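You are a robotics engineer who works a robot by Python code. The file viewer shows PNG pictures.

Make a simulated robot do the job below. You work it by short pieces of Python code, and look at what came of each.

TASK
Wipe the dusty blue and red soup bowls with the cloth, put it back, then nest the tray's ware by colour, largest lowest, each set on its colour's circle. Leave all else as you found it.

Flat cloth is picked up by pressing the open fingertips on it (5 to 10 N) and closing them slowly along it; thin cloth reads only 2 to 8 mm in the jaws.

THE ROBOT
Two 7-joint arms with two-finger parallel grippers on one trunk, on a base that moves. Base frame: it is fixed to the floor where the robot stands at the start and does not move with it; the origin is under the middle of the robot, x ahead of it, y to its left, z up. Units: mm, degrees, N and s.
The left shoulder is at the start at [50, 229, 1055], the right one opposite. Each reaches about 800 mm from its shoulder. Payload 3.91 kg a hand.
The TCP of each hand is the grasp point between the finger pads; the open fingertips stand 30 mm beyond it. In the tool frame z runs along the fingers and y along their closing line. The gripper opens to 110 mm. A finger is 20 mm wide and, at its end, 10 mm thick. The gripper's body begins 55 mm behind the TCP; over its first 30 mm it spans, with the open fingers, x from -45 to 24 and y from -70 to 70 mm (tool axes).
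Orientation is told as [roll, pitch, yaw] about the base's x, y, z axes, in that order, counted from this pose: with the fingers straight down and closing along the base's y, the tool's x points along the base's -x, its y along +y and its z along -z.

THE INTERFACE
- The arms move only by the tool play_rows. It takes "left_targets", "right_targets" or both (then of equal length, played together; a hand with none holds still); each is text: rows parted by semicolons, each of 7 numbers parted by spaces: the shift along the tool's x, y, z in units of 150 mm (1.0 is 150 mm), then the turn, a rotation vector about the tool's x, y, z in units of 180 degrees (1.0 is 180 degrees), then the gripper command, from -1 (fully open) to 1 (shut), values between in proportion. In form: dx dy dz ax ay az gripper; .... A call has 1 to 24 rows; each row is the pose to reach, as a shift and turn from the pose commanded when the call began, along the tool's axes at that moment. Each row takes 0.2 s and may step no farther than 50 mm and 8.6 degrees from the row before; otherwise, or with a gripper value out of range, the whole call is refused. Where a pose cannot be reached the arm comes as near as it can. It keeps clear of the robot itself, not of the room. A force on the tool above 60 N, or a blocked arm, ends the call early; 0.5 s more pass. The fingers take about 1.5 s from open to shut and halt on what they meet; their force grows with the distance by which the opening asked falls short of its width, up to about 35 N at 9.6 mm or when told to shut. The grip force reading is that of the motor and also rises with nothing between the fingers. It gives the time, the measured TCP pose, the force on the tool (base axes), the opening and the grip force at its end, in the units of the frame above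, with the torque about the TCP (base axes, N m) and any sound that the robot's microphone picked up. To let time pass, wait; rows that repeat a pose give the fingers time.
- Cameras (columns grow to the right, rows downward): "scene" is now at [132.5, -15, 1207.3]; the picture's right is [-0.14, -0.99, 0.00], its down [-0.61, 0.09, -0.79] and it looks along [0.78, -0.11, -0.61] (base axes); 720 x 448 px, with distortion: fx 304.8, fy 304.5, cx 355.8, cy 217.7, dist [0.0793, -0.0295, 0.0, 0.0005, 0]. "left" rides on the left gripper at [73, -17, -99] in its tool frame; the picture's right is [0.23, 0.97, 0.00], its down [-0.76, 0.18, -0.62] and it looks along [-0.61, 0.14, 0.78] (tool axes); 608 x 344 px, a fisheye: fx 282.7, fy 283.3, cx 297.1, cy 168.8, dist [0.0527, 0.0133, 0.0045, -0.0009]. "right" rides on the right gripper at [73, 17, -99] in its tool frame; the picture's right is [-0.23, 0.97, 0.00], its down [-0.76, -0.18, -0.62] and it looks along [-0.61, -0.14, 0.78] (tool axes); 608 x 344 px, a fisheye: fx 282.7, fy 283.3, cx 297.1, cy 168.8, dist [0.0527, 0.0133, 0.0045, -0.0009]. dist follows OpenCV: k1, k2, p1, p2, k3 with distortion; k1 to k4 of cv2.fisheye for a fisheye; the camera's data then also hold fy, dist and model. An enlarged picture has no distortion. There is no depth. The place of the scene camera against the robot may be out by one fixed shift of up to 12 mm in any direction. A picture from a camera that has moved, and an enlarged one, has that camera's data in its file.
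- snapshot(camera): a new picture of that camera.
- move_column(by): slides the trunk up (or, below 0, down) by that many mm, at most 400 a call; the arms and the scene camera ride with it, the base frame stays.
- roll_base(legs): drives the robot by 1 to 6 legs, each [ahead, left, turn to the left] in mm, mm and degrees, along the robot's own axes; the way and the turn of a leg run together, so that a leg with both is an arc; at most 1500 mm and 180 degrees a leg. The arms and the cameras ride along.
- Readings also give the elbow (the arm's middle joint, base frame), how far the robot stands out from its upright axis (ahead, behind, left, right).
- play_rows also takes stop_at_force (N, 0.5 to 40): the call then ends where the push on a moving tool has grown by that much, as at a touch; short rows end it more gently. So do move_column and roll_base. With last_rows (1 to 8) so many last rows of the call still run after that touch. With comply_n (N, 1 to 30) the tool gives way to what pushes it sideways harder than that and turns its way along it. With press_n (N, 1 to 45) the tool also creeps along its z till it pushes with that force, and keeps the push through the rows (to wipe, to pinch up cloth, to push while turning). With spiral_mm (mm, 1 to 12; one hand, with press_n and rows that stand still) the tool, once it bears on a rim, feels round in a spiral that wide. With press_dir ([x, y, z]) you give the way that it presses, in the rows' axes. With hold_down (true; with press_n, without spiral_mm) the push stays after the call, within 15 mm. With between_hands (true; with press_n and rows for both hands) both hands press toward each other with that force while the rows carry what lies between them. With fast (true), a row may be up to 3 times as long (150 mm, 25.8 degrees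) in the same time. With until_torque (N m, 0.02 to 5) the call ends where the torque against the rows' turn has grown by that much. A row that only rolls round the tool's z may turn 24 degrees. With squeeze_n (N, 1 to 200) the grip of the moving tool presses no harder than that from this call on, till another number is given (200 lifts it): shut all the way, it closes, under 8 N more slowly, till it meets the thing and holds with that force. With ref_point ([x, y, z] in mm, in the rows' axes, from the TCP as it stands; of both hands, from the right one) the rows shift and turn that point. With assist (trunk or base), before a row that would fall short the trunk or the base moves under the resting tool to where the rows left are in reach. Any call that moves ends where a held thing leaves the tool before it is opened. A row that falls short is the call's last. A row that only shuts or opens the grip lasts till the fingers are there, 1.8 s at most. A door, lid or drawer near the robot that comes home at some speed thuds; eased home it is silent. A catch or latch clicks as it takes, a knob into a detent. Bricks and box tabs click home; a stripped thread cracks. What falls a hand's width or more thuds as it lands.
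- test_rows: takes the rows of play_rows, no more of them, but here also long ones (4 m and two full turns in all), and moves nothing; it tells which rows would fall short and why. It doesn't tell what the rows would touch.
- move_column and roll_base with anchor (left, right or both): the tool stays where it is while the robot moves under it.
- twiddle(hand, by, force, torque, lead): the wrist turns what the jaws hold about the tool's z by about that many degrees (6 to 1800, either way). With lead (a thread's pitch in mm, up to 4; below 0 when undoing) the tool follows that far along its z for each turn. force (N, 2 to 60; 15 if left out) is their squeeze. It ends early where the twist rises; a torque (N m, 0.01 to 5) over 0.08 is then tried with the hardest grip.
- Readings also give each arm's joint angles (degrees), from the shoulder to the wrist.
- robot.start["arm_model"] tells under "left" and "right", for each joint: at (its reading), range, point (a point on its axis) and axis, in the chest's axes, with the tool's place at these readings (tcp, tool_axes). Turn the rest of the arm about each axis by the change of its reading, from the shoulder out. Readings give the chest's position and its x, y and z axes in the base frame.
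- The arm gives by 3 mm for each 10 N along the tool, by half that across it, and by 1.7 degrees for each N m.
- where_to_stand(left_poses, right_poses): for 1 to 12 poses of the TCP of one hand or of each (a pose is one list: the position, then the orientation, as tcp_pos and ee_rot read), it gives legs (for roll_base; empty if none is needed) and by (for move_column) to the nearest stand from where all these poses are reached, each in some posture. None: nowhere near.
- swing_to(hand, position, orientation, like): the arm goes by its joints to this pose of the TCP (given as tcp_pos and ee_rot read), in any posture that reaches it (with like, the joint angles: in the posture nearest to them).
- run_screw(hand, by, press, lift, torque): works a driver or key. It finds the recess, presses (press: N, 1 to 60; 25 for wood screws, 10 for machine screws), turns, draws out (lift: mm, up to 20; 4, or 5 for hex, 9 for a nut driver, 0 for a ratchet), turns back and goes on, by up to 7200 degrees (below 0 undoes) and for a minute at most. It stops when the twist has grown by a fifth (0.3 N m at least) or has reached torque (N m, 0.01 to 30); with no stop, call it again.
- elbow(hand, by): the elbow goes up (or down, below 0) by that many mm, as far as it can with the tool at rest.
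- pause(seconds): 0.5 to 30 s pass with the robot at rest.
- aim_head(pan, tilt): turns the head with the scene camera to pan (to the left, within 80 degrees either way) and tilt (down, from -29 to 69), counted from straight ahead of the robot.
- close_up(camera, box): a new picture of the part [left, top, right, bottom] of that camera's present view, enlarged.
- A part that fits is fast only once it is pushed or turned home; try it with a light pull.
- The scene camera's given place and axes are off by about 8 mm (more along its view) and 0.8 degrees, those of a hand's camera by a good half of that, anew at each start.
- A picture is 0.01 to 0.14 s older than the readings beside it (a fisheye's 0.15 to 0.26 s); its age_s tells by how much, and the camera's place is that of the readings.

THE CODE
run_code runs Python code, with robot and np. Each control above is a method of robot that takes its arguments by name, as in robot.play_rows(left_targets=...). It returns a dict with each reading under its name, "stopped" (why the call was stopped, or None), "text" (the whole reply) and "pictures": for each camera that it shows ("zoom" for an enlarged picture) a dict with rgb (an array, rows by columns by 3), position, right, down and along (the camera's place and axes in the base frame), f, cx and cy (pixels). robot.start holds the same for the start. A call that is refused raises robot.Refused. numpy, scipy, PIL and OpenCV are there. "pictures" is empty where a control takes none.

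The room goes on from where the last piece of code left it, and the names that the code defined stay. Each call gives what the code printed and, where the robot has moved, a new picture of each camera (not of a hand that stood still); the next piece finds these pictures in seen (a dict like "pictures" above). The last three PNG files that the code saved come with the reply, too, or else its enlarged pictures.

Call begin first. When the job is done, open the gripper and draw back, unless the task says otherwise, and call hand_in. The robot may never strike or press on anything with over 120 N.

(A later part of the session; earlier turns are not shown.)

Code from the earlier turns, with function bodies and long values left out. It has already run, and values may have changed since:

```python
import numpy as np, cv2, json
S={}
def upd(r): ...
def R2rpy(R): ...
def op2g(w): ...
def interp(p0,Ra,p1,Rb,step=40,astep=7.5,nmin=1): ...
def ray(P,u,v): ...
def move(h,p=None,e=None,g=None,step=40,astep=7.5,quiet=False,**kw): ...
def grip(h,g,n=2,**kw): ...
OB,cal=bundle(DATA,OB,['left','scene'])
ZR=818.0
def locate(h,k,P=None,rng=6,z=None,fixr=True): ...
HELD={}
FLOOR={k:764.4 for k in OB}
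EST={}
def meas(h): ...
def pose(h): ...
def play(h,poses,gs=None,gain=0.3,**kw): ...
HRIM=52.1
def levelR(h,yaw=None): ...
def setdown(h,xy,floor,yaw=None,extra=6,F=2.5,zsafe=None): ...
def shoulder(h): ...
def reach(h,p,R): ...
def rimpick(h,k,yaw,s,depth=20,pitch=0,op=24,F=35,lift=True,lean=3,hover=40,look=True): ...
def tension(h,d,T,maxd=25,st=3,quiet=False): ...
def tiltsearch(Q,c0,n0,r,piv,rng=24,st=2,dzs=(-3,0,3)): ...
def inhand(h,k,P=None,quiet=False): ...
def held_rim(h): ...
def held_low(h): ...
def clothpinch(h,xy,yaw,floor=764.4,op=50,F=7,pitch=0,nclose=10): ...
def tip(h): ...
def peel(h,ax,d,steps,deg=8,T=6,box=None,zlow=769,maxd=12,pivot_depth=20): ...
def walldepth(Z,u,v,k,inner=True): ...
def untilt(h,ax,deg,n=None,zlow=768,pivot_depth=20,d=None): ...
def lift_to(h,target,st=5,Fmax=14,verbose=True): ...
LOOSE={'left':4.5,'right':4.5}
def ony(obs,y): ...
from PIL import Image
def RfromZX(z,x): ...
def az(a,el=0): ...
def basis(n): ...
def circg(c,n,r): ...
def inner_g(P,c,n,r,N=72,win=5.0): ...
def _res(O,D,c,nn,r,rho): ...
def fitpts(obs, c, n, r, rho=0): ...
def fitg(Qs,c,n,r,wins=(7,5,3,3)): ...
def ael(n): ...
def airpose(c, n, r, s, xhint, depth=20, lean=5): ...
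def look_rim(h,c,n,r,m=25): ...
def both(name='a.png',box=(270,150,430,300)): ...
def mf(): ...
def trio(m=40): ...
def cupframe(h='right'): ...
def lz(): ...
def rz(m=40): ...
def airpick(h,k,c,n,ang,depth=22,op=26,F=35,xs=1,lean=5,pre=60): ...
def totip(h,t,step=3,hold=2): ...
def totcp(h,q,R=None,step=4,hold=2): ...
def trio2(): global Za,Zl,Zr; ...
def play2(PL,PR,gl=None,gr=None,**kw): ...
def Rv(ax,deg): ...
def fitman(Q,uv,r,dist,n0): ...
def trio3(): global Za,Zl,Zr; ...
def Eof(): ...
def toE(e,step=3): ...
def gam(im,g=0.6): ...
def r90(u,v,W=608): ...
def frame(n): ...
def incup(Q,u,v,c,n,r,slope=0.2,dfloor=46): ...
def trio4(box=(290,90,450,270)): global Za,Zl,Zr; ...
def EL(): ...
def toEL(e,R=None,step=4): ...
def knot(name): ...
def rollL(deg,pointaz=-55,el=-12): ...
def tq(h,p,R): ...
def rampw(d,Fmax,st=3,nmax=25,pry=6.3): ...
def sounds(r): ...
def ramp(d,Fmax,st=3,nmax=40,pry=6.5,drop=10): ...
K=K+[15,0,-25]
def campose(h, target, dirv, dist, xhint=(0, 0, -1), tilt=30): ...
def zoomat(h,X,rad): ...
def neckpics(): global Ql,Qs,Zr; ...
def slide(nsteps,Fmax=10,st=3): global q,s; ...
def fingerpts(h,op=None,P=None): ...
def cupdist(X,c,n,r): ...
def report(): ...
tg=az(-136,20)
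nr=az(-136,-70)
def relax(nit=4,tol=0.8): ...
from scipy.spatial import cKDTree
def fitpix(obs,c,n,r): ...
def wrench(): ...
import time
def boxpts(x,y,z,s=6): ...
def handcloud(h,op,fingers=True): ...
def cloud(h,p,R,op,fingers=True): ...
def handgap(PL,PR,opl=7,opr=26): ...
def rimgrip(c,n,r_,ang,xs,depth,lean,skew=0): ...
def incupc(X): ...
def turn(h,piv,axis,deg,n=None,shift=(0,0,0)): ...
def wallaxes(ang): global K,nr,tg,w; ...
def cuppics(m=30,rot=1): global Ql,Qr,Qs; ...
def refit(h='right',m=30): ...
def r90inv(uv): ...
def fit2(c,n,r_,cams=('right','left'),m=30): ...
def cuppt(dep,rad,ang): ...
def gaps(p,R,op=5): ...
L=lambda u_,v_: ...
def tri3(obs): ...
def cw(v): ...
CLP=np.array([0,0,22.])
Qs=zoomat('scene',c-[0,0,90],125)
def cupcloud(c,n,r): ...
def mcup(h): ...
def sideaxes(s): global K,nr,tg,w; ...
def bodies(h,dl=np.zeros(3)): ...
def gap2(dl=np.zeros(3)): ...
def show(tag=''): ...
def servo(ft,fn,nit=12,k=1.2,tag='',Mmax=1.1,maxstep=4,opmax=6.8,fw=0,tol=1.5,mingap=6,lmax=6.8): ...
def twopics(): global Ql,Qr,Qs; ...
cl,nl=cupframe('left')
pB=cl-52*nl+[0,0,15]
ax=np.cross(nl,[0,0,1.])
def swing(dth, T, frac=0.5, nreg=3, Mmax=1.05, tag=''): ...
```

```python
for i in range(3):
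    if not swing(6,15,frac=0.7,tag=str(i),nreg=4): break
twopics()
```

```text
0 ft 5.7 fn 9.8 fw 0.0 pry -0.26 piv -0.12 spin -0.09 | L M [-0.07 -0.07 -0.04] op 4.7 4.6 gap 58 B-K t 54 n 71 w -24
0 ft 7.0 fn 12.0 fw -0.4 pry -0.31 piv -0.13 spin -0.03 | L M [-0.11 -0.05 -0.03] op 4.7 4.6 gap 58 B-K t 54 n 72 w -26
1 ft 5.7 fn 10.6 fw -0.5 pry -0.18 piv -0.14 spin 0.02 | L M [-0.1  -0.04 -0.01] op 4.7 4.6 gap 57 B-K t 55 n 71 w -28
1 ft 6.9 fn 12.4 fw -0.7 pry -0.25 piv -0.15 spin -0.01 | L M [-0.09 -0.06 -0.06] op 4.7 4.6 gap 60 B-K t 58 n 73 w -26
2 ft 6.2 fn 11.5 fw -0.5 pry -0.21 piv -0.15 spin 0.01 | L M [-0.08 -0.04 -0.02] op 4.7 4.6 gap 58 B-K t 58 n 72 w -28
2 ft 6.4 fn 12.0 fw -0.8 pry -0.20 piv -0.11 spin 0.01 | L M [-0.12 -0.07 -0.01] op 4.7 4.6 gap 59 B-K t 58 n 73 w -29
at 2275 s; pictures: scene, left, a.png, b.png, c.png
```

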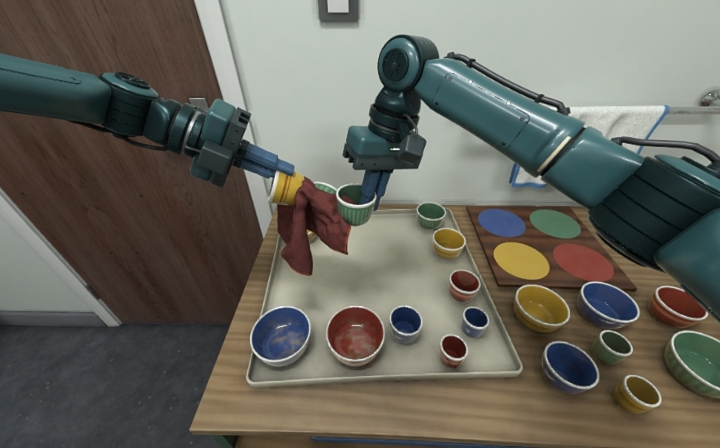

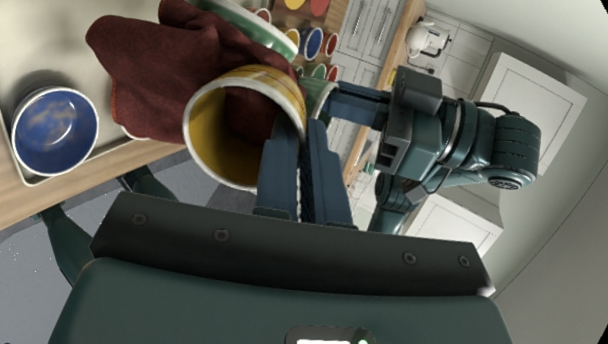

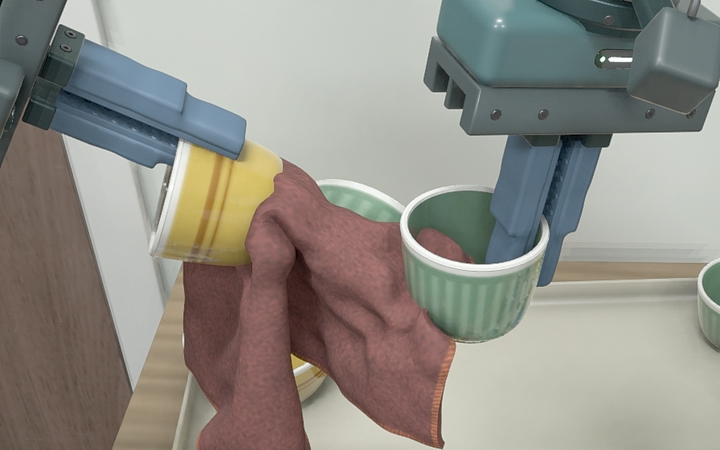

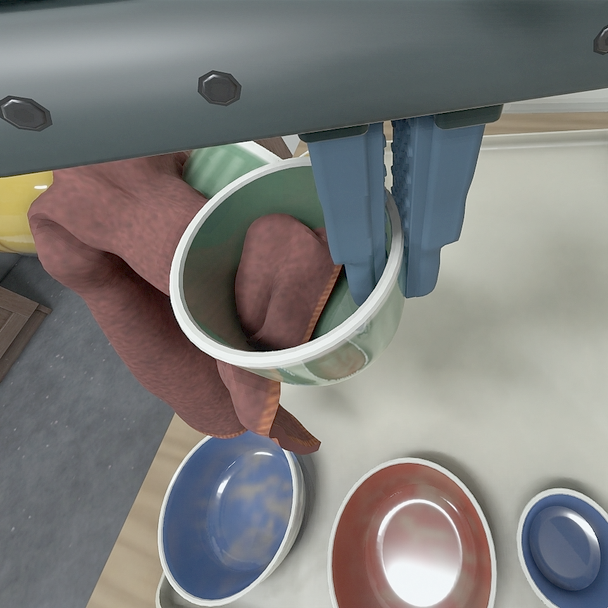

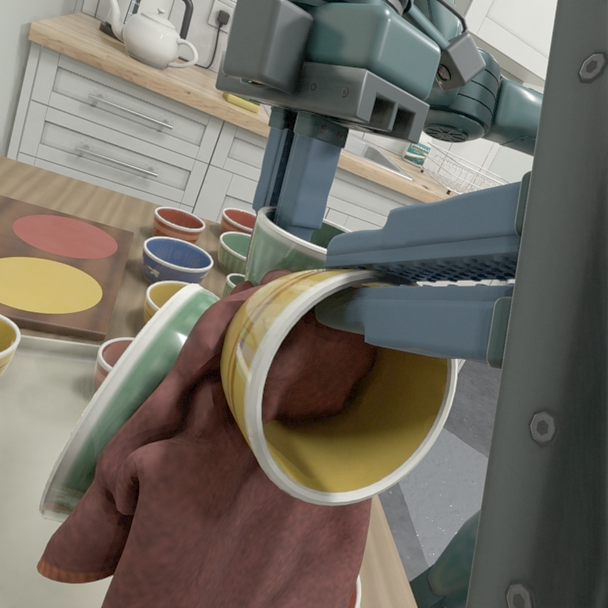

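```python
print(pose('left')[0],meas('left')[0],R2rpy(pose('left')[1]),R2rpy(meas('left')[1]),S['left_joint angles'],reach('left',*meas('left')))
print(pose('right')[0],meas('right')[0],S['right_joint angles'])
p,R=pose('left'); print(tq('left',p+[0,-5,15],R))
print(robot.start['arm_model']['left']['range'])
```

```text
[ 713.72   71.54 1139.95] [ 717.1   80.1 1111.5] [  46.99    3.77 -175.09] [  58.5    2.5 -174.5] [122.9, 34.2, -147.4, 82.9, -162.3, -49.4, 164.4] 484.6938728437155
[ 707.    -79.53 1063.67] [ 707.3  -74.4 1068.5] [81.1, 11.2, -66.1, 65.3, 84.1, -99.4, 27.5]
every row is in reach
[[-66.0, 170.0], [-23.0, 147.0], [-147.0, 147.0], [2.0, 144.0], [-164.0, 164.0], [-115.0, 115.0], [-172.0, 172.0]]
at 2275 s; pictures: scene
```

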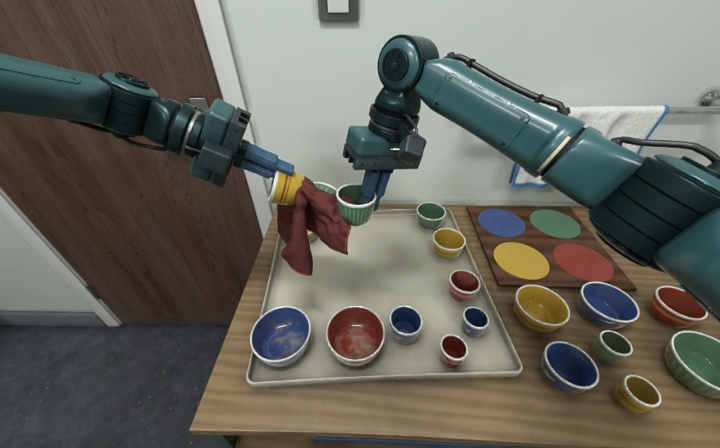

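```python
EST['left']=meas('left'); SAZ=88
def gapR(p,R):
    H=HELD['right']; X=np.vstack([cloud('right',p,R,5),cupcloud(p+R@H['c'],R@H['n'],OB[H['k']][3])]); return float(cKDTree(bodies('left')).query(X)[0].min())
def regR(T,nreg=3,Mmax=1.05,tag='',step=4):
    for i in range(nreg):
        sideaxes(az(SAZ)); f,M=show(tag); F=np.linalg.norm(f)
        if np.linalg.norm(M)>Mmax or S['right_opening']>6.8 or (HELD['left'] and S['left_opening']>6.8) or gap2()<8: print('limit'); return False
        if abs(F-T)<1.5: break
        cl,nl=cupframe('left') if HELD['left'] else (tip('left'),np.zeros(3)); B=cl-52*nl
        d=(B-K)/np.linalg.norm(B-K) if F<5 else f/F
        p,R=pose('right'); r=play('right',[(p-d*np.clip((T-F)*1.2,-step,step),R)]*2,gain=0)
        if 'short' in r['text'] or r['stopped']: print(r['text'][:300]); return False
    return True
def swingR(dtilt,dorbit,T,**kw):
    sideaxes(az(SAZ)); ax=np.cross(nr,tg); p,R=pose('right'); cl,nl=cupframe('left') if HELD['left'] else (tip('left'),np.zeros(3)); B=cl-52*nl
    K2=B+Rv(ax,dorbit)@(K-B); Q_=Rv(ax,-dtilt); p2=K2+Q_@(p-K); R2=Q_@R
    if gapR(p2,R2)<8: print('too near',gapR(p2,R2)); return False
    r=totcp('right',p2,R2,step=3)
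    if 'short' in r['text']: print(r['text'][:300]); return False
    return regR(T,**kw)
for i in range(3):
    if not swingR(4,3,15,tag=str(i),nreg=4): break
twopics()
```

```text
0 ft 6.1 fn 9.3 fw -0.6 pry -0.15 piv -0.09 spin 0.05 | L M [-0.11 -0.07 -0.01] op 4.7 4.6 gap 57 B-K t 66 n 66 w -29
0 ft 4.0 fn 8.3 fw -1.2 pry -0.02 piv -0.01 spin 0.05 | L M [-0.11 -0.09 -0.02] op 4.7 4.6 gap 61 B-K t 69 n 69 w -27
0 ft 5.6 fn 11.1 fw -1.3 pry -0.07 piv -0.03 spin 0.13 | L M [-0.18 -0.09 -0.03] op 4.7 4.6 gap 64 B-K t 71 n 73 w -29
0 ft 5.8 fn 12.7 fw -1.1 pry -0.04 piv 0.02 spin 0.13 | L M [-0.18 -0.09 -0.06] op 4.7 4.6 gap 64 B-K t 71 n 75 w -29
1 ft 3.6 fn 6.3 fw -0.8 pry 0.01 piv -0.02 spin 0.00 | L M [-0.1  -0.1  -0.04] op 4.7 4.6 gap 60 B-K t 82 n 69 w -30
1 ft 2.9 fn 5.7 fw -0.7 pry 0.02 piv -0.00 spin 0.02 | L M [-0.09 -0.11 -0.03] op 4.7 4.6 gap 63 B-K t 84 n 72 w -30
1 ft 2.7 fn 6.0 fw -0.8 pry 0.03 piv -0.01 spin 0.01 | L M [-0.07 -0.1  -0.03] op 4.7 4.6 gap 64 B-K t 86 n 76 w -31
1 ft -0.1 fn 1.3 fw -0.7 pry 0.01 piv -0.03 spin 0.08 | L M [ 0.06 -0.06 -0.04] op 4.7 4.6 gap 72 B-K t 88 n 81 w -34
2 ft 0.1 fn 1.0 fw -0.5 pry -0.01 piv -0.02 spin 0.03 | L M [ 0.03 -0.07  0.  ] op 4.7 4.6 gap 62 B-K t 100 n 72 w -34
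2 ft 0.8 fn 1.6 fw -1.1 pry -0.01 piv -0.02 spin 0.11 | L M [ 0.04 -0.08 -0.04] op 4.7 4.6 gap 63 B-K t 103 n 74 w -35
2 ft 1.4 fn 2.8 fw -1.3 pry -0.02 piv 0.01 spin 0.14 | L M [ 0.04 -0.12  0.01] op 4.7 4.6 gap 67 B-K t 106 n 76 w -36
2 ft -0.4 fn 0.1 fw -0.1 pry 0.05 piv -0.01 spin -0.01 | L M [ 0.08 -0.05 -0.03] op 4.7 4.6 gap 71 B-K t 110 n 80 w -37
at 2297 s; pictures: scene, right, left, a.png, b.png, c.png
```

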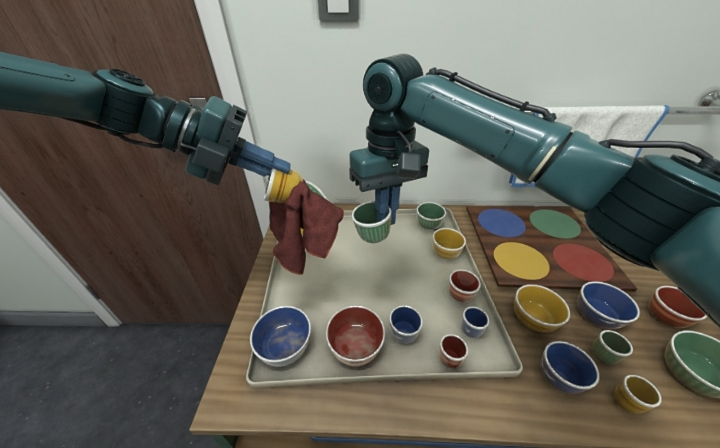

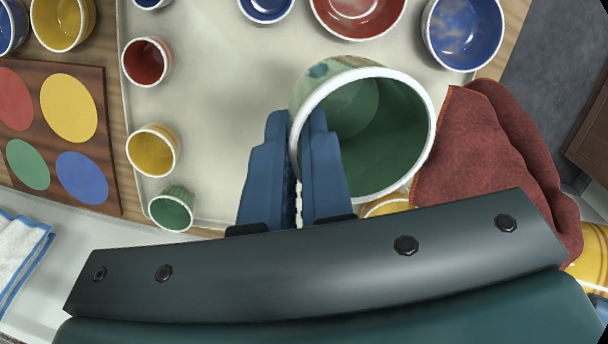

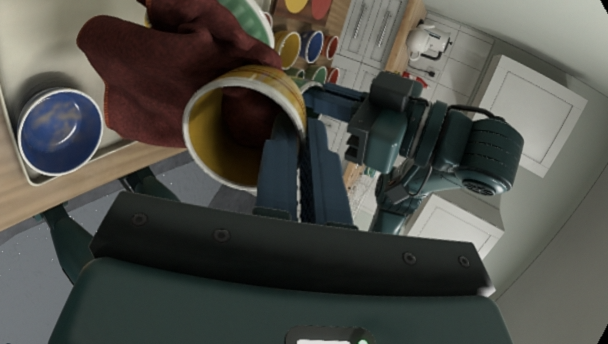

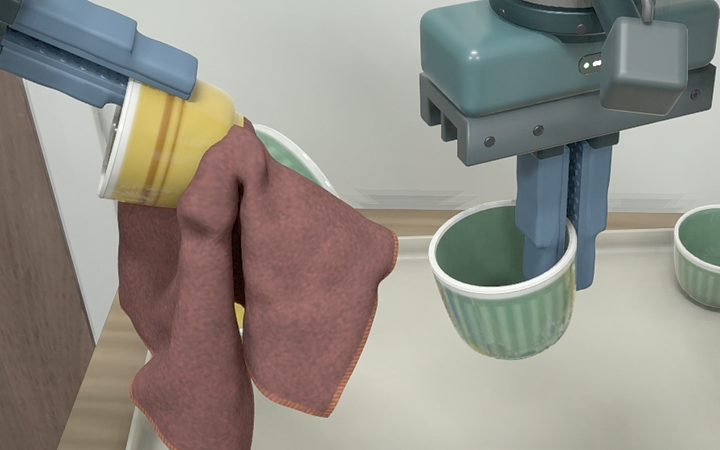

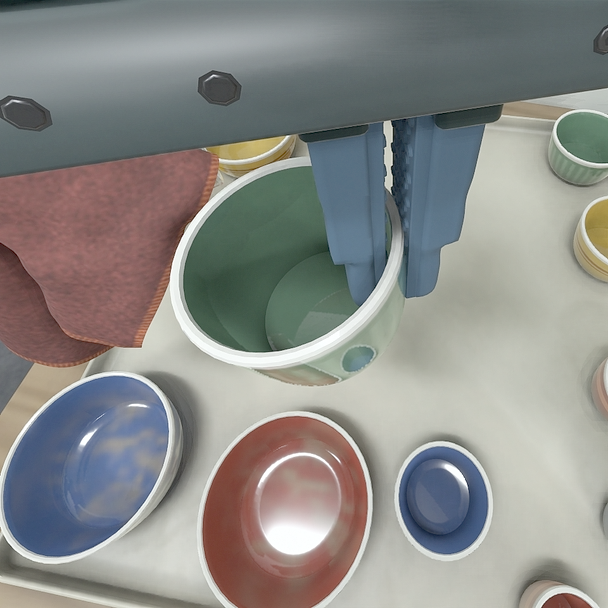

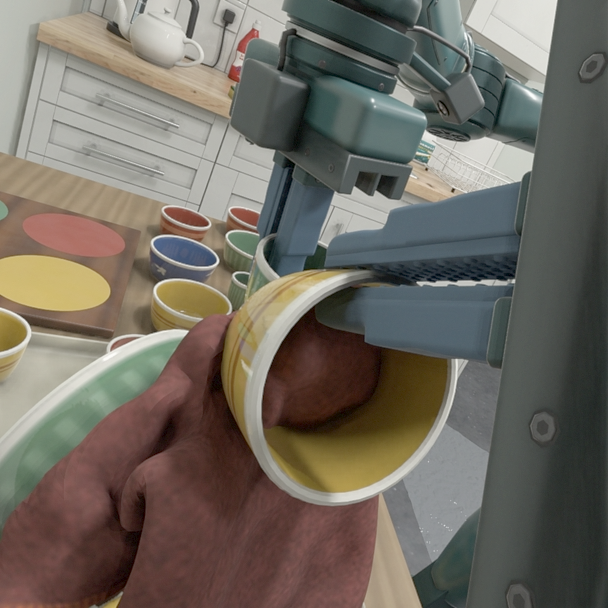

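```python
print(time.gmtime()[3:5]); LOOSE['left']=7; LOOSE['right']=4.5; EST['right']=meas('right')
p,R=pose('right'); move('right',p+[0,-60,0],R,step=10,quiet=True); refit(); H=HELD['right']; H['R']=pose('right')[1]
R1=levelR('right',yaw=10); t=np.array([735,-190,764.4+HRIM])-R1@H['c']; print(t,R2rpy(R1),reach('right',t,R1))
ok=setdown('right',[735,-190],764.4,yaw=10,zsafe=940); print(ok)
```

```text
(9, 22)
refit shift 0.3 tilt 0.5 61 0.05
[ 741.18 -217.27  808.71] [ 8.99  0.22 10.  ] 576.3686179436218
set down: z 811.1 expected 808.7 touch [-0.3, 0.7, -1.4]
True
at 2304 s; pictures: scene, right, 2800_zoom.png
```

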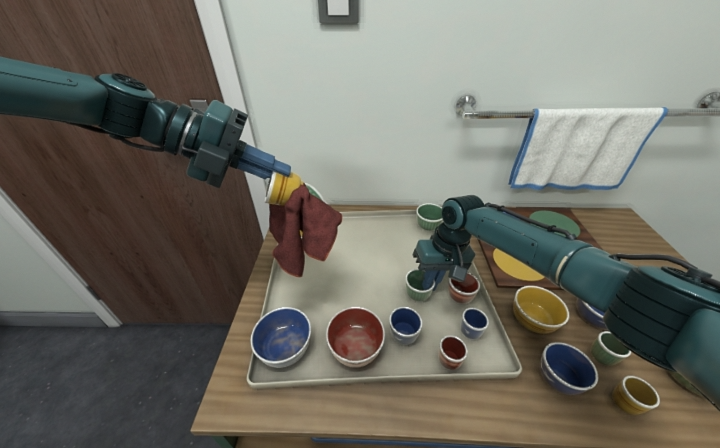

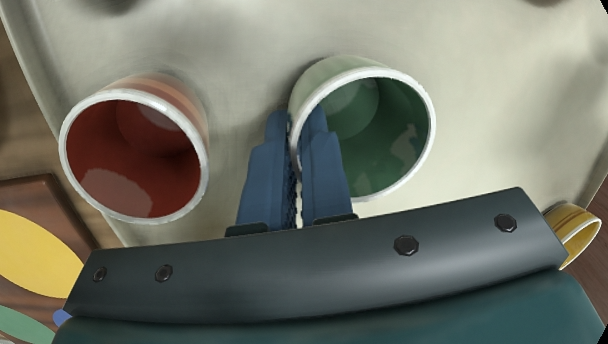

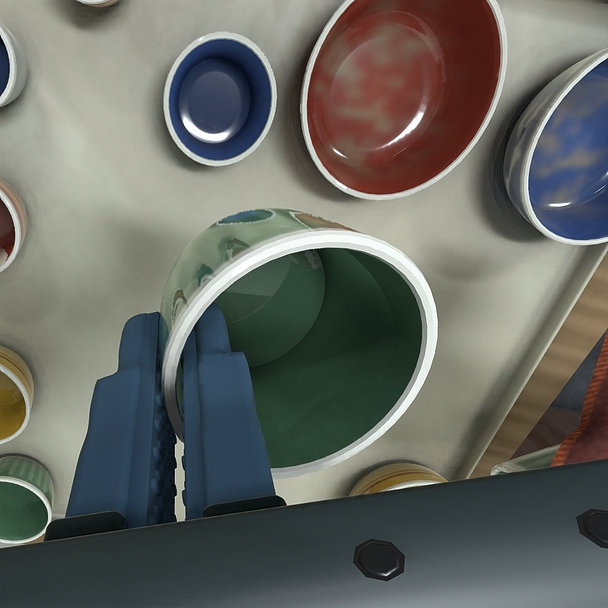

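```python
def letgo(h,floor,op=20,zup=1000):
    H=HELD[h]; k=H['k']
    for i in range(3):
        b=mf()[0 if h=='left' else 1]
        if b[2]>-0.1: break
        p,R=pose(h); play(h,[(p-[0,0,0.8],R)]*2,gain=0)
    print('bearing',b)
    p,R=pose(h); c=p+R@H['c']; grip(h,op2g(op),n=3)
    p,R=pose(h); move(h,p-R[:,2]*55,step=8,quiet=True)
    OB[k]=np.array([c[0],c[1],ZR+floor-764.4,OB[k][3]]); FLOOR[k]=floor; HELD[h]=None
    y,N,e=locate(h,k); print(k,OB[k],y,N,'%.2f'%e)
    if N>25 and e<0.5: OB[k][:2]=y[:2]
    p,R=pose(h); move(h,[p[0],p[1],zup],step=20,quiet=True)
letgo('right',764.4)
cl,nl=cupframe('left'); tgt=cl-50*nl+[20,0,-60]; print(cl,ael(nl))
p,R=campose('right',tgt,az(75,-5),300,xhint=(0,0,1)); print(p,tq('right',p,R))
r=move('right',p,R,g=-1,step=20,astep=6)
Qr=zoomat('right',tgt,115); Image.fromarray(gam(Qr['rgb'])).save('a.png')
```

```text
bearing [-0.04 -0.21  0.22]
G4 [ 734.78 -190.44  818.     30.51] [ 735.4  -190.57  818.     30.72] 63 0.06
[ 721.67  100.51 1090.91] [99.4 20.8]
[ 686.72 -113.41 1014.97] every row is in reach
right p=[687.4, -113.2, 1016.5] rot=[-179.9, 65.3, 75.3] F=[0.1, 0.0, 0.2] open=109.9 gf=0.2
at 2319 s; pictures: scene, right, a.png
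```

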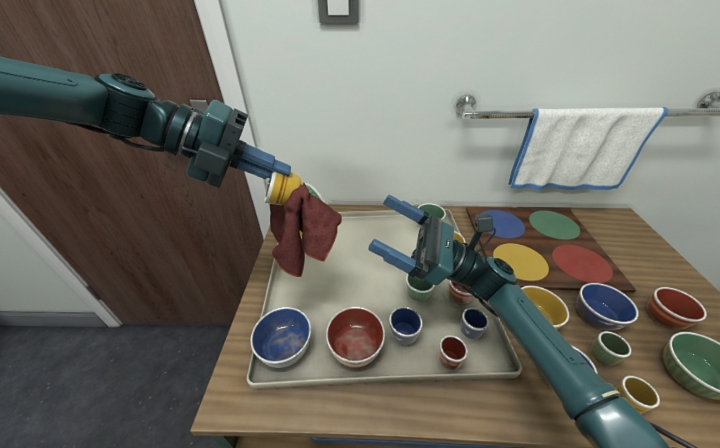

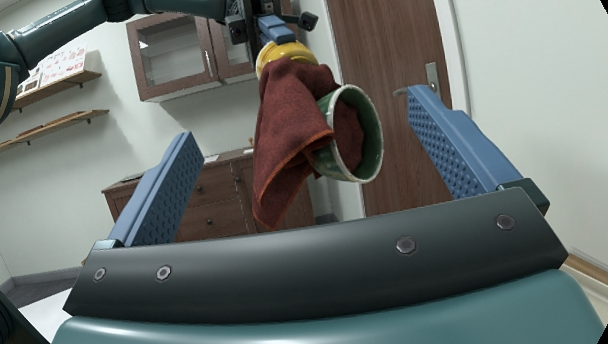

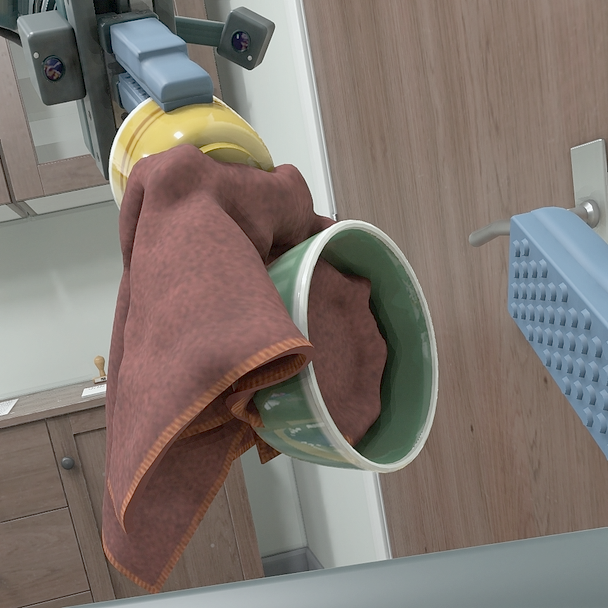

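```python
EST['left']=meas('left'); pl,Rl=pose('left'); print(ael(Rl[:,2]),ael(Rl[:,0]))
Rn=rollL(30,-72,-25); print(ael(Rn[:,0])); pn=np.array([700,60,1110.]); print(tq('left',pn,Rn))
move('right',[660,-190,1020],step=15,quiet=True)
r=totcp('left',pn,Rn,step=3); print(S['left_joint angles']); upd(robot.pause(seconds=4))
cl,nl=cupframe('left'); tgt=cl-50*nl+[0,0,-55]
Qr=zoomat('right',tgt,115); Image.fromarray(gam(Qr['rgb'])).save('a.png')
Qs=zoomat('scene',tgt,115); Image.fromarray(gam(Qs['rgb'])).save('b.png')
```

```text
[-82.5 -31.8] [5.9 2.6]
[ 54.2 -51.7]
left hand would fall short: row 3, 4, 5, 6, 7, 8, 9, 10, 11, 12 (row 3: joint 3, 7 at its end (1 is at the shoulder); short by 3.0 mm and 6.0 degrees; another posture of the arm reaches the last pose; with assist the robot looks for a place from which the rows are in reach)
Traceback (most recent call last):
  File "code253", line 4, in <module>
    r=totcp('left',pn,Rn,step=3); print(S['left_joint angles']); upd(robot.pause(seconds=4))
  File "code131", line 7, in totcp
    r=play(h,ps[:24],gain=0); ps=ps[24:]
  File "code44", line 22, in play
    r=upd(robot.play_rows(**{h+'_targets':txt},**kw)); GR[h]=gs[-1]
          ~~~~~~~~~~~~~~~^^^^^^^^^^^^^^^^^^^^^^^^^^^
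Refused: row 1 steps farther than a row can; nothing moved
at 2323 s; pictures: scene, right, left
```

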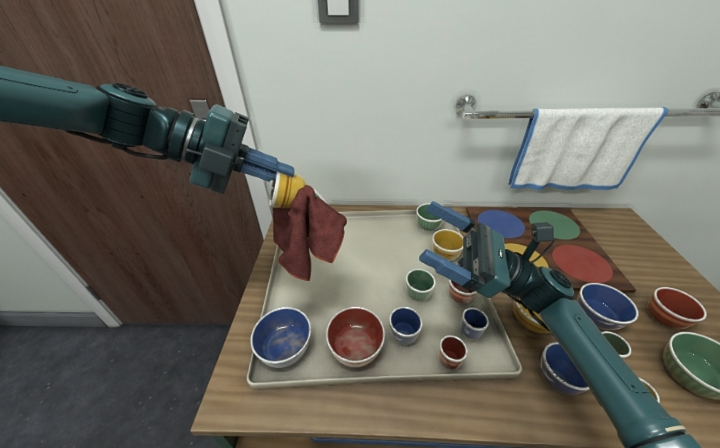

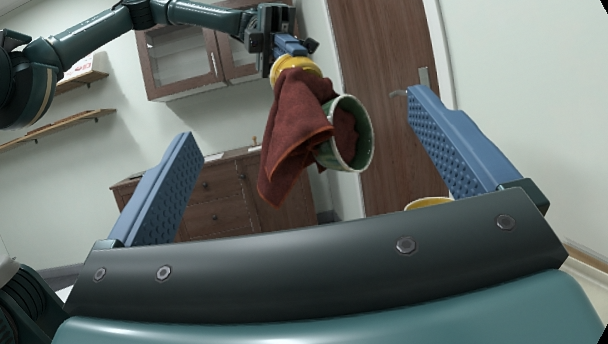

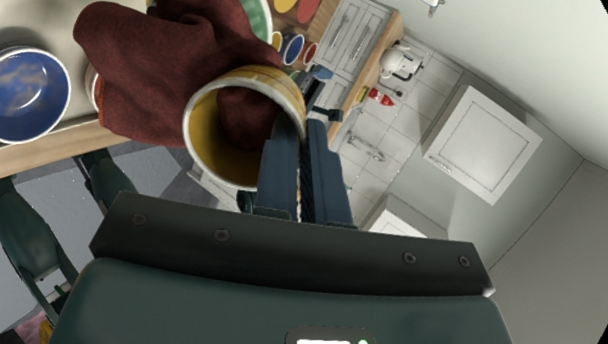

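```python
def totcp(h,q,R=None,step=4,hold=2,astep=3):
    p,R0=pose(h); R=R0 if R is None else R; q=np.array(q,float)
    ps=interp(p,R0,q,R,step=step,astep=astep)+[(q,R)]*hold
    while ps:
        r=play(h,ps[:24],gain=0); ps=ps[24:]
        if r['stopped']: print('STOP',r['stopped']); break
        if 'out of reach' in r['text']: print('SHORT',[l for l in r['text'].split('\n') if 'out of reach' in l]); EST[h]=meas(h); break
    return r
EST['left']=meas('left'); pl,Rl=pose('left'); print(pl,ael(Rl[:,2]),ael(Rl[:,0]),S['left_joint angles'])
for a_,e_,ro in ((-55,-15,90),(-45,-10,90),(-35,0,90)):
    Rn=rollL(ro,a_,e_); print(a_,e_,ael(Rn[:,0]),tq('left',[690,50,1090],Rn))
```

```text
[ 714.6   80.7 1111.2] [-81.1 -29.3] [12.6 -6.5] [122.5, 35.5, -147.6, 84.8, -159.2, -47.0, 171.9]
-55 -15 [35.  0.] every row is in reach
-45 -10 [45. -0.] every row is in reach
-35 0 [55.  0.] every row is in reach
at 2323 s; pictures: scene
```

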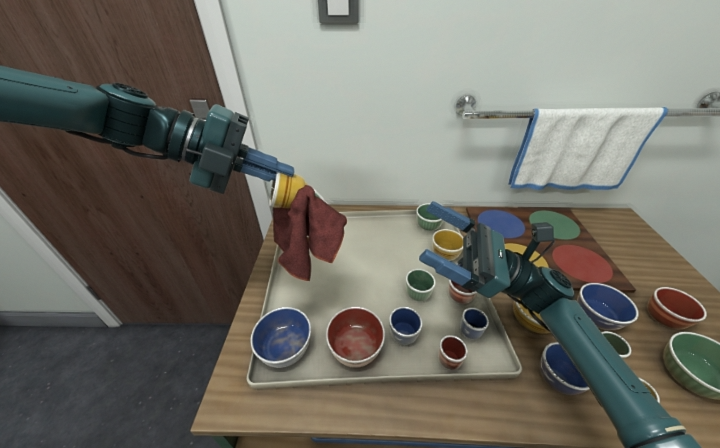

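```python
Rn=rollL(90,-45,-12); r=totcp('left',[700,40,1090],Rn,step=4); print(S['left_joint angles'],S.get('left_elbow'))
r=upd(robot.elbow(hand='left',by=-150)); print(S['left_joint angles'],S.get('left_elbow'),r['stopped']); EST['left']=meas('left')
p,R=pose('left')
for ro in (45,0,-30):
    for a_ in (-45,-70,-90): print(ro,a_,tq('left',p,rollL(ro,a_,-12))[:150])
```

```text
[61.3, 54.1, -72.7, 114.5, -151.5, 17.8, 135.1] [394.7, 417.6, 1127.6]
[24.9, 27.4, -21.5, 114.6, -127.1, 46.1, 79.2] [348.6, 312.4, 976.0] None
45 -45 every row is in reach
45 -70 every row is in reach
45 -90 every row is in reach
0 -45 every row is in reach
0 -70 every row is in reach
0 -90 every row is in reach
-30 -45 every row is in reach
-30 -70 every row is in reach
-30 -90 every row is in reach
at 2328 s; pictures: scene, left
```

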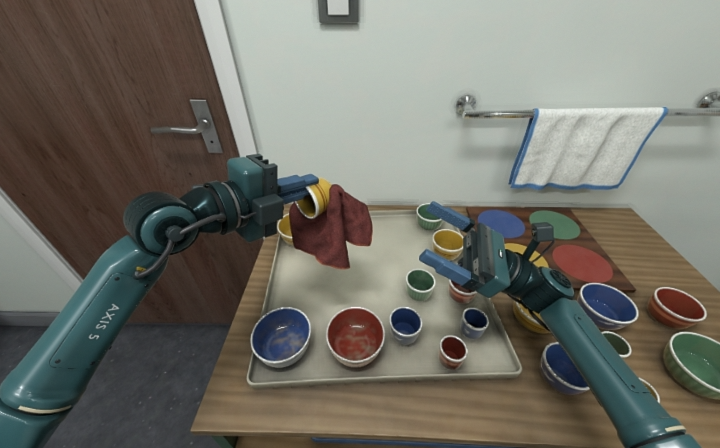

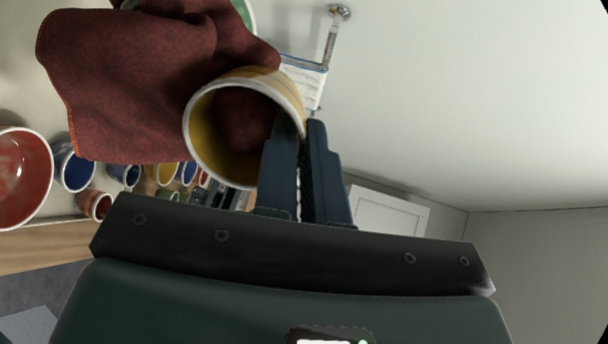

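```python
Rn=rollL(10,-70,-25); r=totcp('left',[720,40,1090],Rn,step=3,astep=2.5); print(S['left_joint angles']); upd(robot.pause(seconds=4))
cl,nl=cupframe('left'); tgt=cl-50*nl+[0,0,-55]
Qr=zoomat('right',tgt,115); Image.fromarray(gam(Qr['rgb'])).save('a.png')
Qs=zoomat('scene',tgt,115); Image.fromarray(gam(Qs['rgb'])).save('b.png')
```

```text
[39.8, 19.2, -14.6, 93.0, -103.3, 78.1, 129.8]
at 2340 s; pictures: scene, left, a.png, b.png
```

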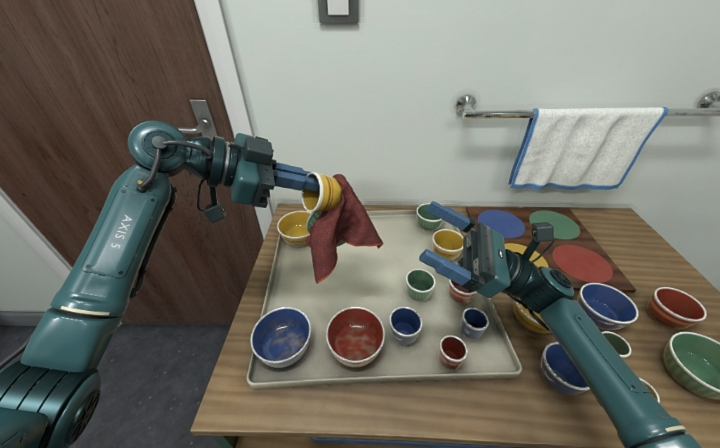

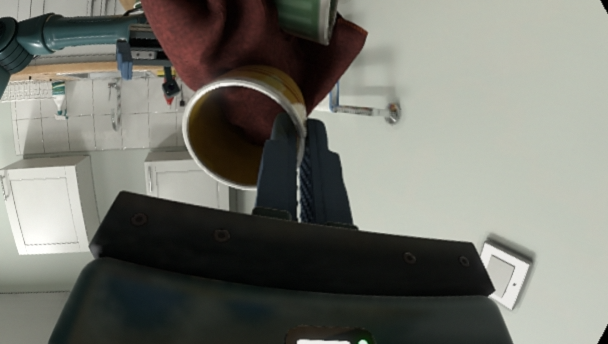

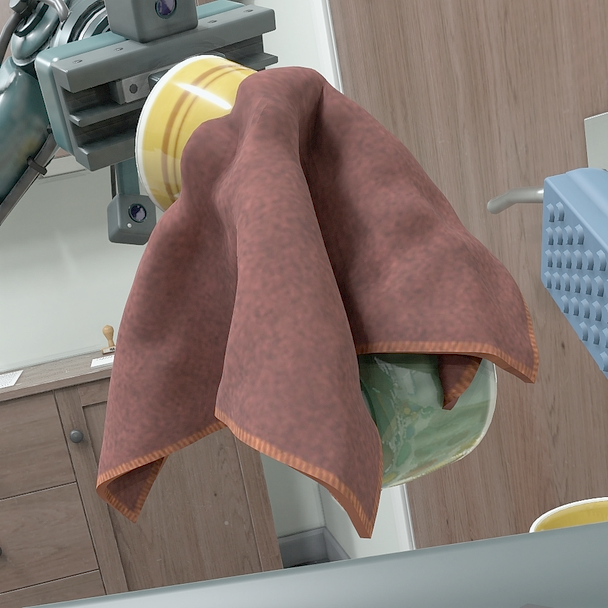

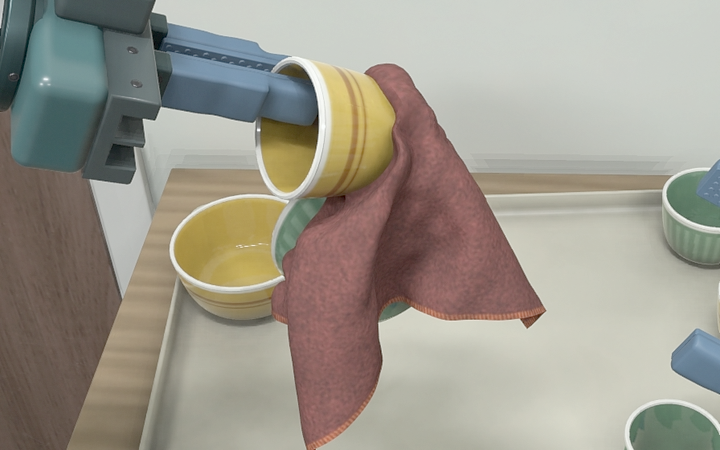

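```python
R90=rollL(85,-75,-25); Rn=rollL(150,-82,-25)
r=totcp('left',[710,50,1090],R90,step=3,astep=2.5); print(S['left_joint angles'],tq('left',[700,60,1090],Rn))
r=totcp('left',[700,60,1090],Rn,step=3,astep=2.5); print(S['left_joint angles']); upd(robot.pause(seconds=5))
cl,nl=cupframe('left'); tgt=cl-50*nl+[0,0,-55]
Qr=zoomat('right',tgt,115); Image.fromarray(gam(Qr['rgb'])).save('a.png')
Qs=zoomat('scene',tgt,115); Image.fromarray(gam(Qs['rgb'])).save('b.png')
```

```text
[40.8, 23.0, -16.6, 91.4, -95.6, 79.3, 50.8] every row is in reach
[42.5, 24.5, -17.1, 87.8, -89.0, 84.3, -20.2]
at 2358 s; pictures: scene, left, a.png, b.png
```

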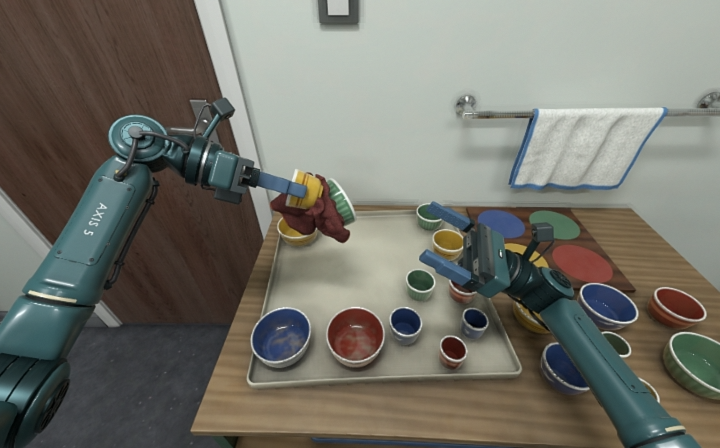

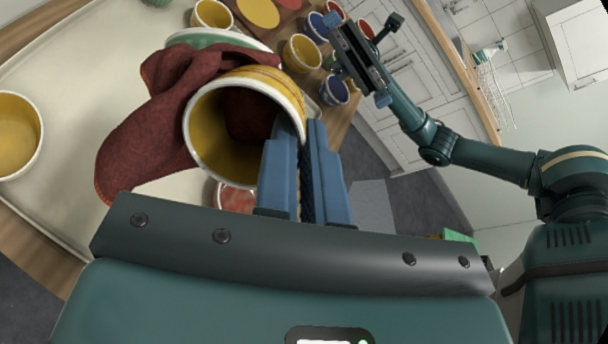

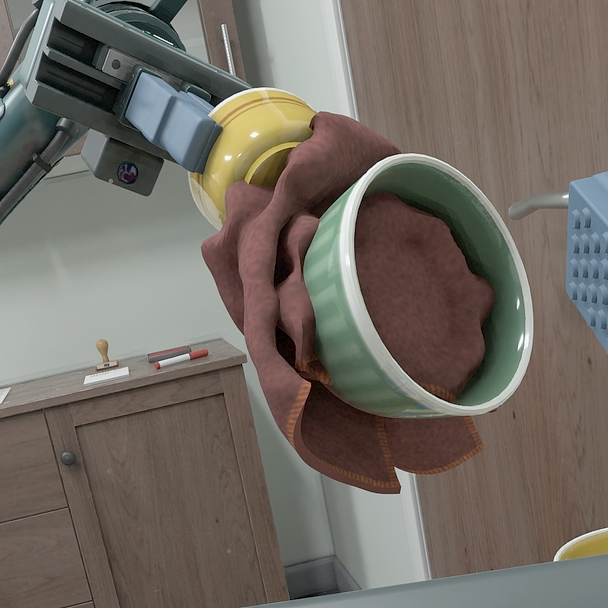

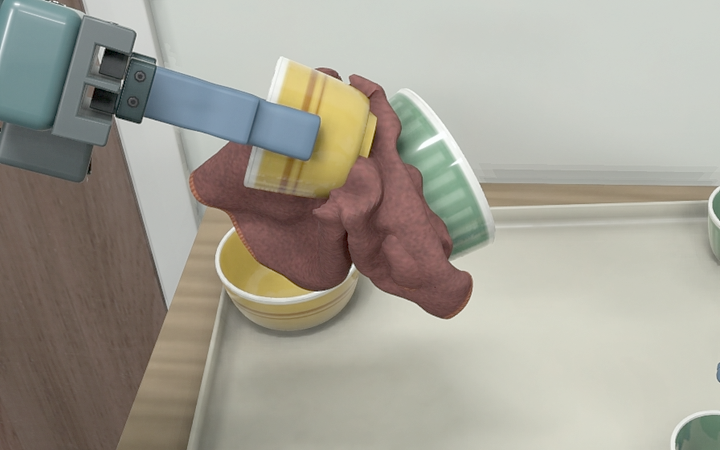

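```python
H=HELD['left']; p,R=pose('left'); print(H['c'],H['n'])
c0=p+R@np.array([0,-30.2,0.]); n0=R@np.array([0,-0.139,-0.99]); Q=look_rim('left',c0,n0,30.5,m=25); c1,n1,N,e=fitg([Q],c0,n0,30.5); print(R.T@(c1-p),R.T@n1,N,e)
if e<0.1: H.update(c=R.T@(c1-p),n=R.T@n1)
Q=look_rim('left',c0,n0,30.5,m=8); Image.fromarray(gam(Q['rgb'],0.45)).save('c.png')
uvr=[(400,160),(450,180),(495,225),(522,285),(527,345),(505,392),(465,410),(420,395),(380,350),(352,290),(347,230),(365,180)]
o,d=ray(Qr,437,285); cG2,nG2,e=fitpix([(Qr,uvr),(Qs,[(408,92),(445,130),(478,190),(491,235)])],o+d*330,az(-55,20),46.5); print(cG2,ael(nG2),e)
cG2,nG2,N,e=fitg([Qr],cG2,nG2,46.5); print(cG2,ael(nG2),N,e); print(cupframe('left')[0],ael(cupframe('left')[1]),ael(-R[:,1]))
```

```text
[  3.06 -26.57   0.52] [-0.04 -0.19 -0.98]
[  4.67 -25.93   9.48] [ 0.89  0.24 -0.38] 64 0.0591761024821742
[ 766.38  -22.35 1012.97] [-59.6  14.4] 1.4399134133735019
[ 765.02  -28.16 1013.85] [-60.1  14. ] 72 0.04351591169892299
[ 725.22   58.68 1077.91] [-0.4 75.9] [ 21.7 -26.9]
at 2358 s; pictures: c.png
```

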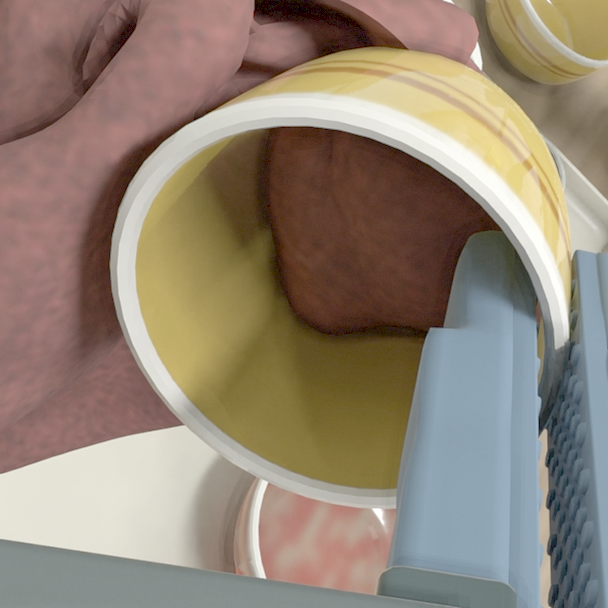

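```python
def refit(h='right',m=30,maxtilt=12):
    c,n=cupframe(h); r_=OB[HELD[h]['k']][3]; Q=look_rim(h,c,n,r_,m=m); c1,n1,N,e=fitg([Q],c,n,r_)
    p,R=pose(h); ang=np.degrees(np.arccos(np.clip(n1@n,-1,1))); print('refit',h,'shift %.1f tilt %.1f'%(np.linalg.norm(c1-c),ang),N,'%.2f'%e)
    if N>25 and e<0.1 and np.linalg.norm(c1-c)<12 and ang<maxtilt: HELD[h].update(c=R.T@(c1-p),n=R.T@n1,p=p,R=R)
uvl=[(310,108),(420,125),(500,180),(545,260),(556,340),(390,497),(300,490),(210,440),(150,350),(124,260),(150,175),(220,125)]
c0=p+R@np.array([0,-29.9,4.2]); c1,n1,e=fitpix([(Q,uvl)],c0,n0,30.5); print(R.T@(c1-p),R.T@n1,e)
c1,n1,N,e=fitg([Q],c1,n1,30.5,wins=(4,3)); print(R.T@(c1-p),R.T@n1,N,e)
H.update(c=R.T@(c1-p),n=R.T@n1); print(cupframe('left')[0],ael(cupframe('left')[1]))
```

```text
[ -1.85 -27.76  11.46] [ 0.08 -0.09 -0.99] 3.0500165847715333
[ -0.25 -28.04   7.18] [ 0.01 -0.15 -0.99] 62 0.025278053270878287
[ 723.99   62.88 1074.07] [90. 21.]
at 2358 s; pictures: none, as the robot has not moved
```

```python
move('right',[640,-230,1020],step=15,quiet=True)
cl,nl=cupframe('left'); ax=np.cross(nl,[0,0,1.]); ax/=np.linalg.norm(ax); a_=np.degrees(np.arccos(nl[2]))-5
p,R=pose('left'); Q_=Rv(ax,a_); R1=Q_@R; print(R2rpy(R1),ael(R1[:,1]))
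cdes=np.array([680,40,1050.]); H=HELD['left']; p1=cdes-R1@H['c']; print(tq('left',p1,R1))
r=totcp('left',p1,R1,step=3,astep=3); print(S['left_joint angles'])
yaw0=ael(R1[:,1])[0]; d_=((95-yaw0+180)%360)-180; print('yaw needed',d_)
for d in (d_,d_-np.sign(d_)*20):
    R2=Rv([0,0,1],d)@R1; print(d,tq('left',cdes-R2@H['c'],R2))
```

```text
[ -5.64   4.69 123.2 ] [-146.3   -5.6]
every row is in reach
[75.1, 23.7, -66.5, 94.8, -109.0, 104.1, 8.1]
yaw needed -118.69999999999999
-118.69999999999999 every row is in reach
-98.69999999999999 every row is in reach
at 2365 s; pictures: scene, right, left
```

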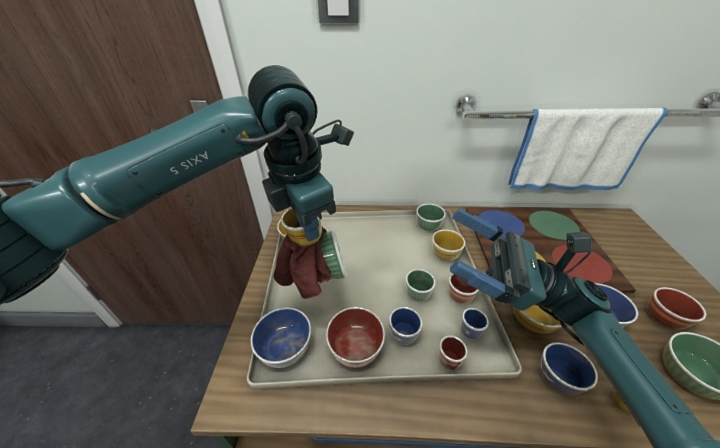

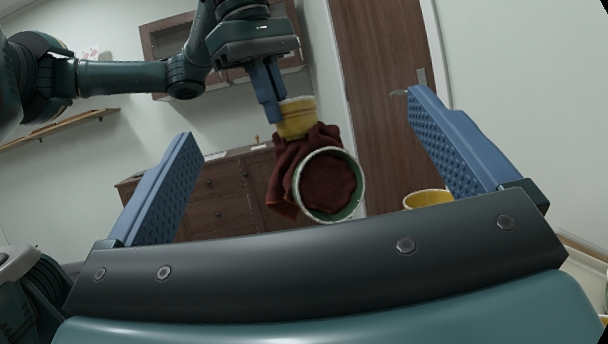

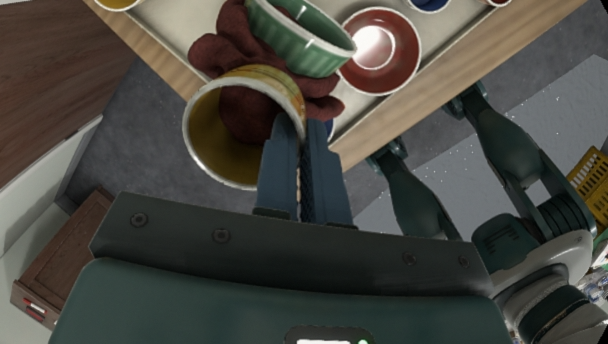

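```python
cl,nl=cupframe('left'); turn('left',cl,[0,0,1],d_,n=46,shift=[0,0,10]); print(S['left_joint angles']); upd(robot.pause(seconds=5))
cl,nl=cupframe('left'); tgt=cl+[0,0,-100]
Qr=zoomat('right',tgt,110); Image.fromarray(gam(Qr['rgb'])).save('a.png')
Qs=zoomat('scene',tgt,115); Image.fromarray(gam(Qs['rgb'])).save('b.png')
```

```text
[81.4, 28.2, -71.0, 82.4, -92.4, 101.6, -121.9]
at 2381 s; pictures: scene, left, a.png, b.png
```

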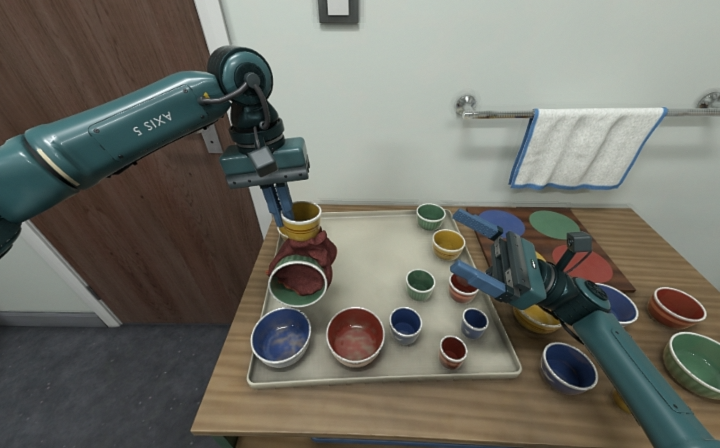

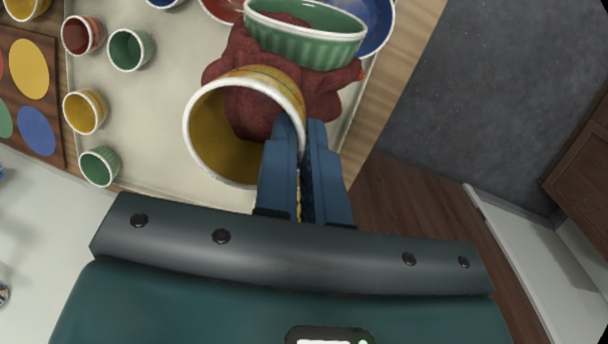

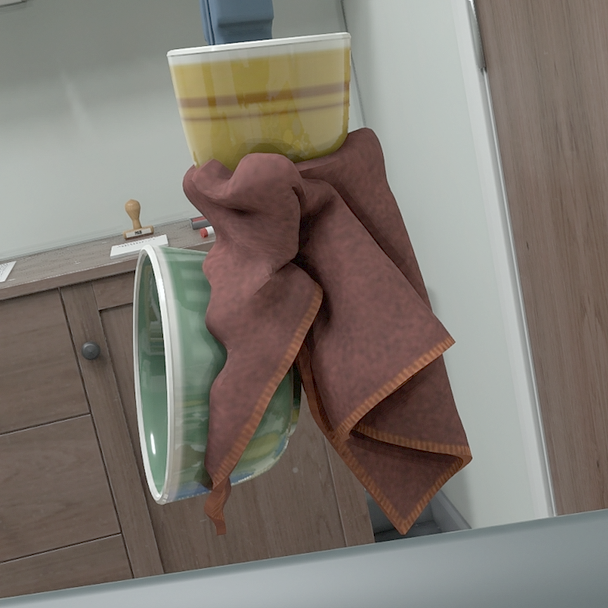

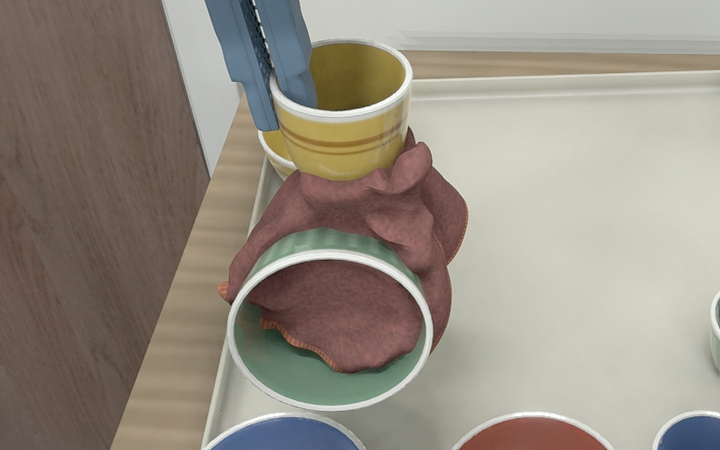

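```python
Q1=Qr; tgt=cl+[15,-10,-135]
p,R=campose('right',tgt,az(108,0),260,xhint=(0,0,1),tilt=22); print(p,reach('right',p,R),cloud('right',p,R,110)[:,2].min(),tq('right',p,R))
p=p+[0,0,max(0,865-cloud('right',p,R,110)[:,2].min())]
r=move('right',p,R,step=15,astep=5)
Q2=zoomat('right',tgt,90); Image.fromarray(gam(Q2['rgb'])).save('a.png')
```

```text
[ 722.36 -109.22  894.4 ] 688.3838600512057 738.4420121753873 right hand would fall short: row 6, 7, 8 (row 6: the arm is stretched; short by 23.0 mm and 4.0 degrees; the last pose is in reach with the trunk moved by -200.0 mm; with assist the robot looks for a place from which the rows are in reach)
right p=[716.1, -117.4, 1020.5] rot=[-179.7, 67.6, 105.8] F=[-0.6, -0.7, 0.6] open=109.9 gf=0.0
  !! SHORT by 10.3 mm 2.5 deg ['right hand out of reach, approached as far as the arm can: row 10 (row 10: the arm is stretched; short by 12.0 mm and 2.0 degrees)', "right joints allow a turn about the tool's z of: [100.0, -240.0]"]
at 2383 s; pictures: scene, right, a.png
```

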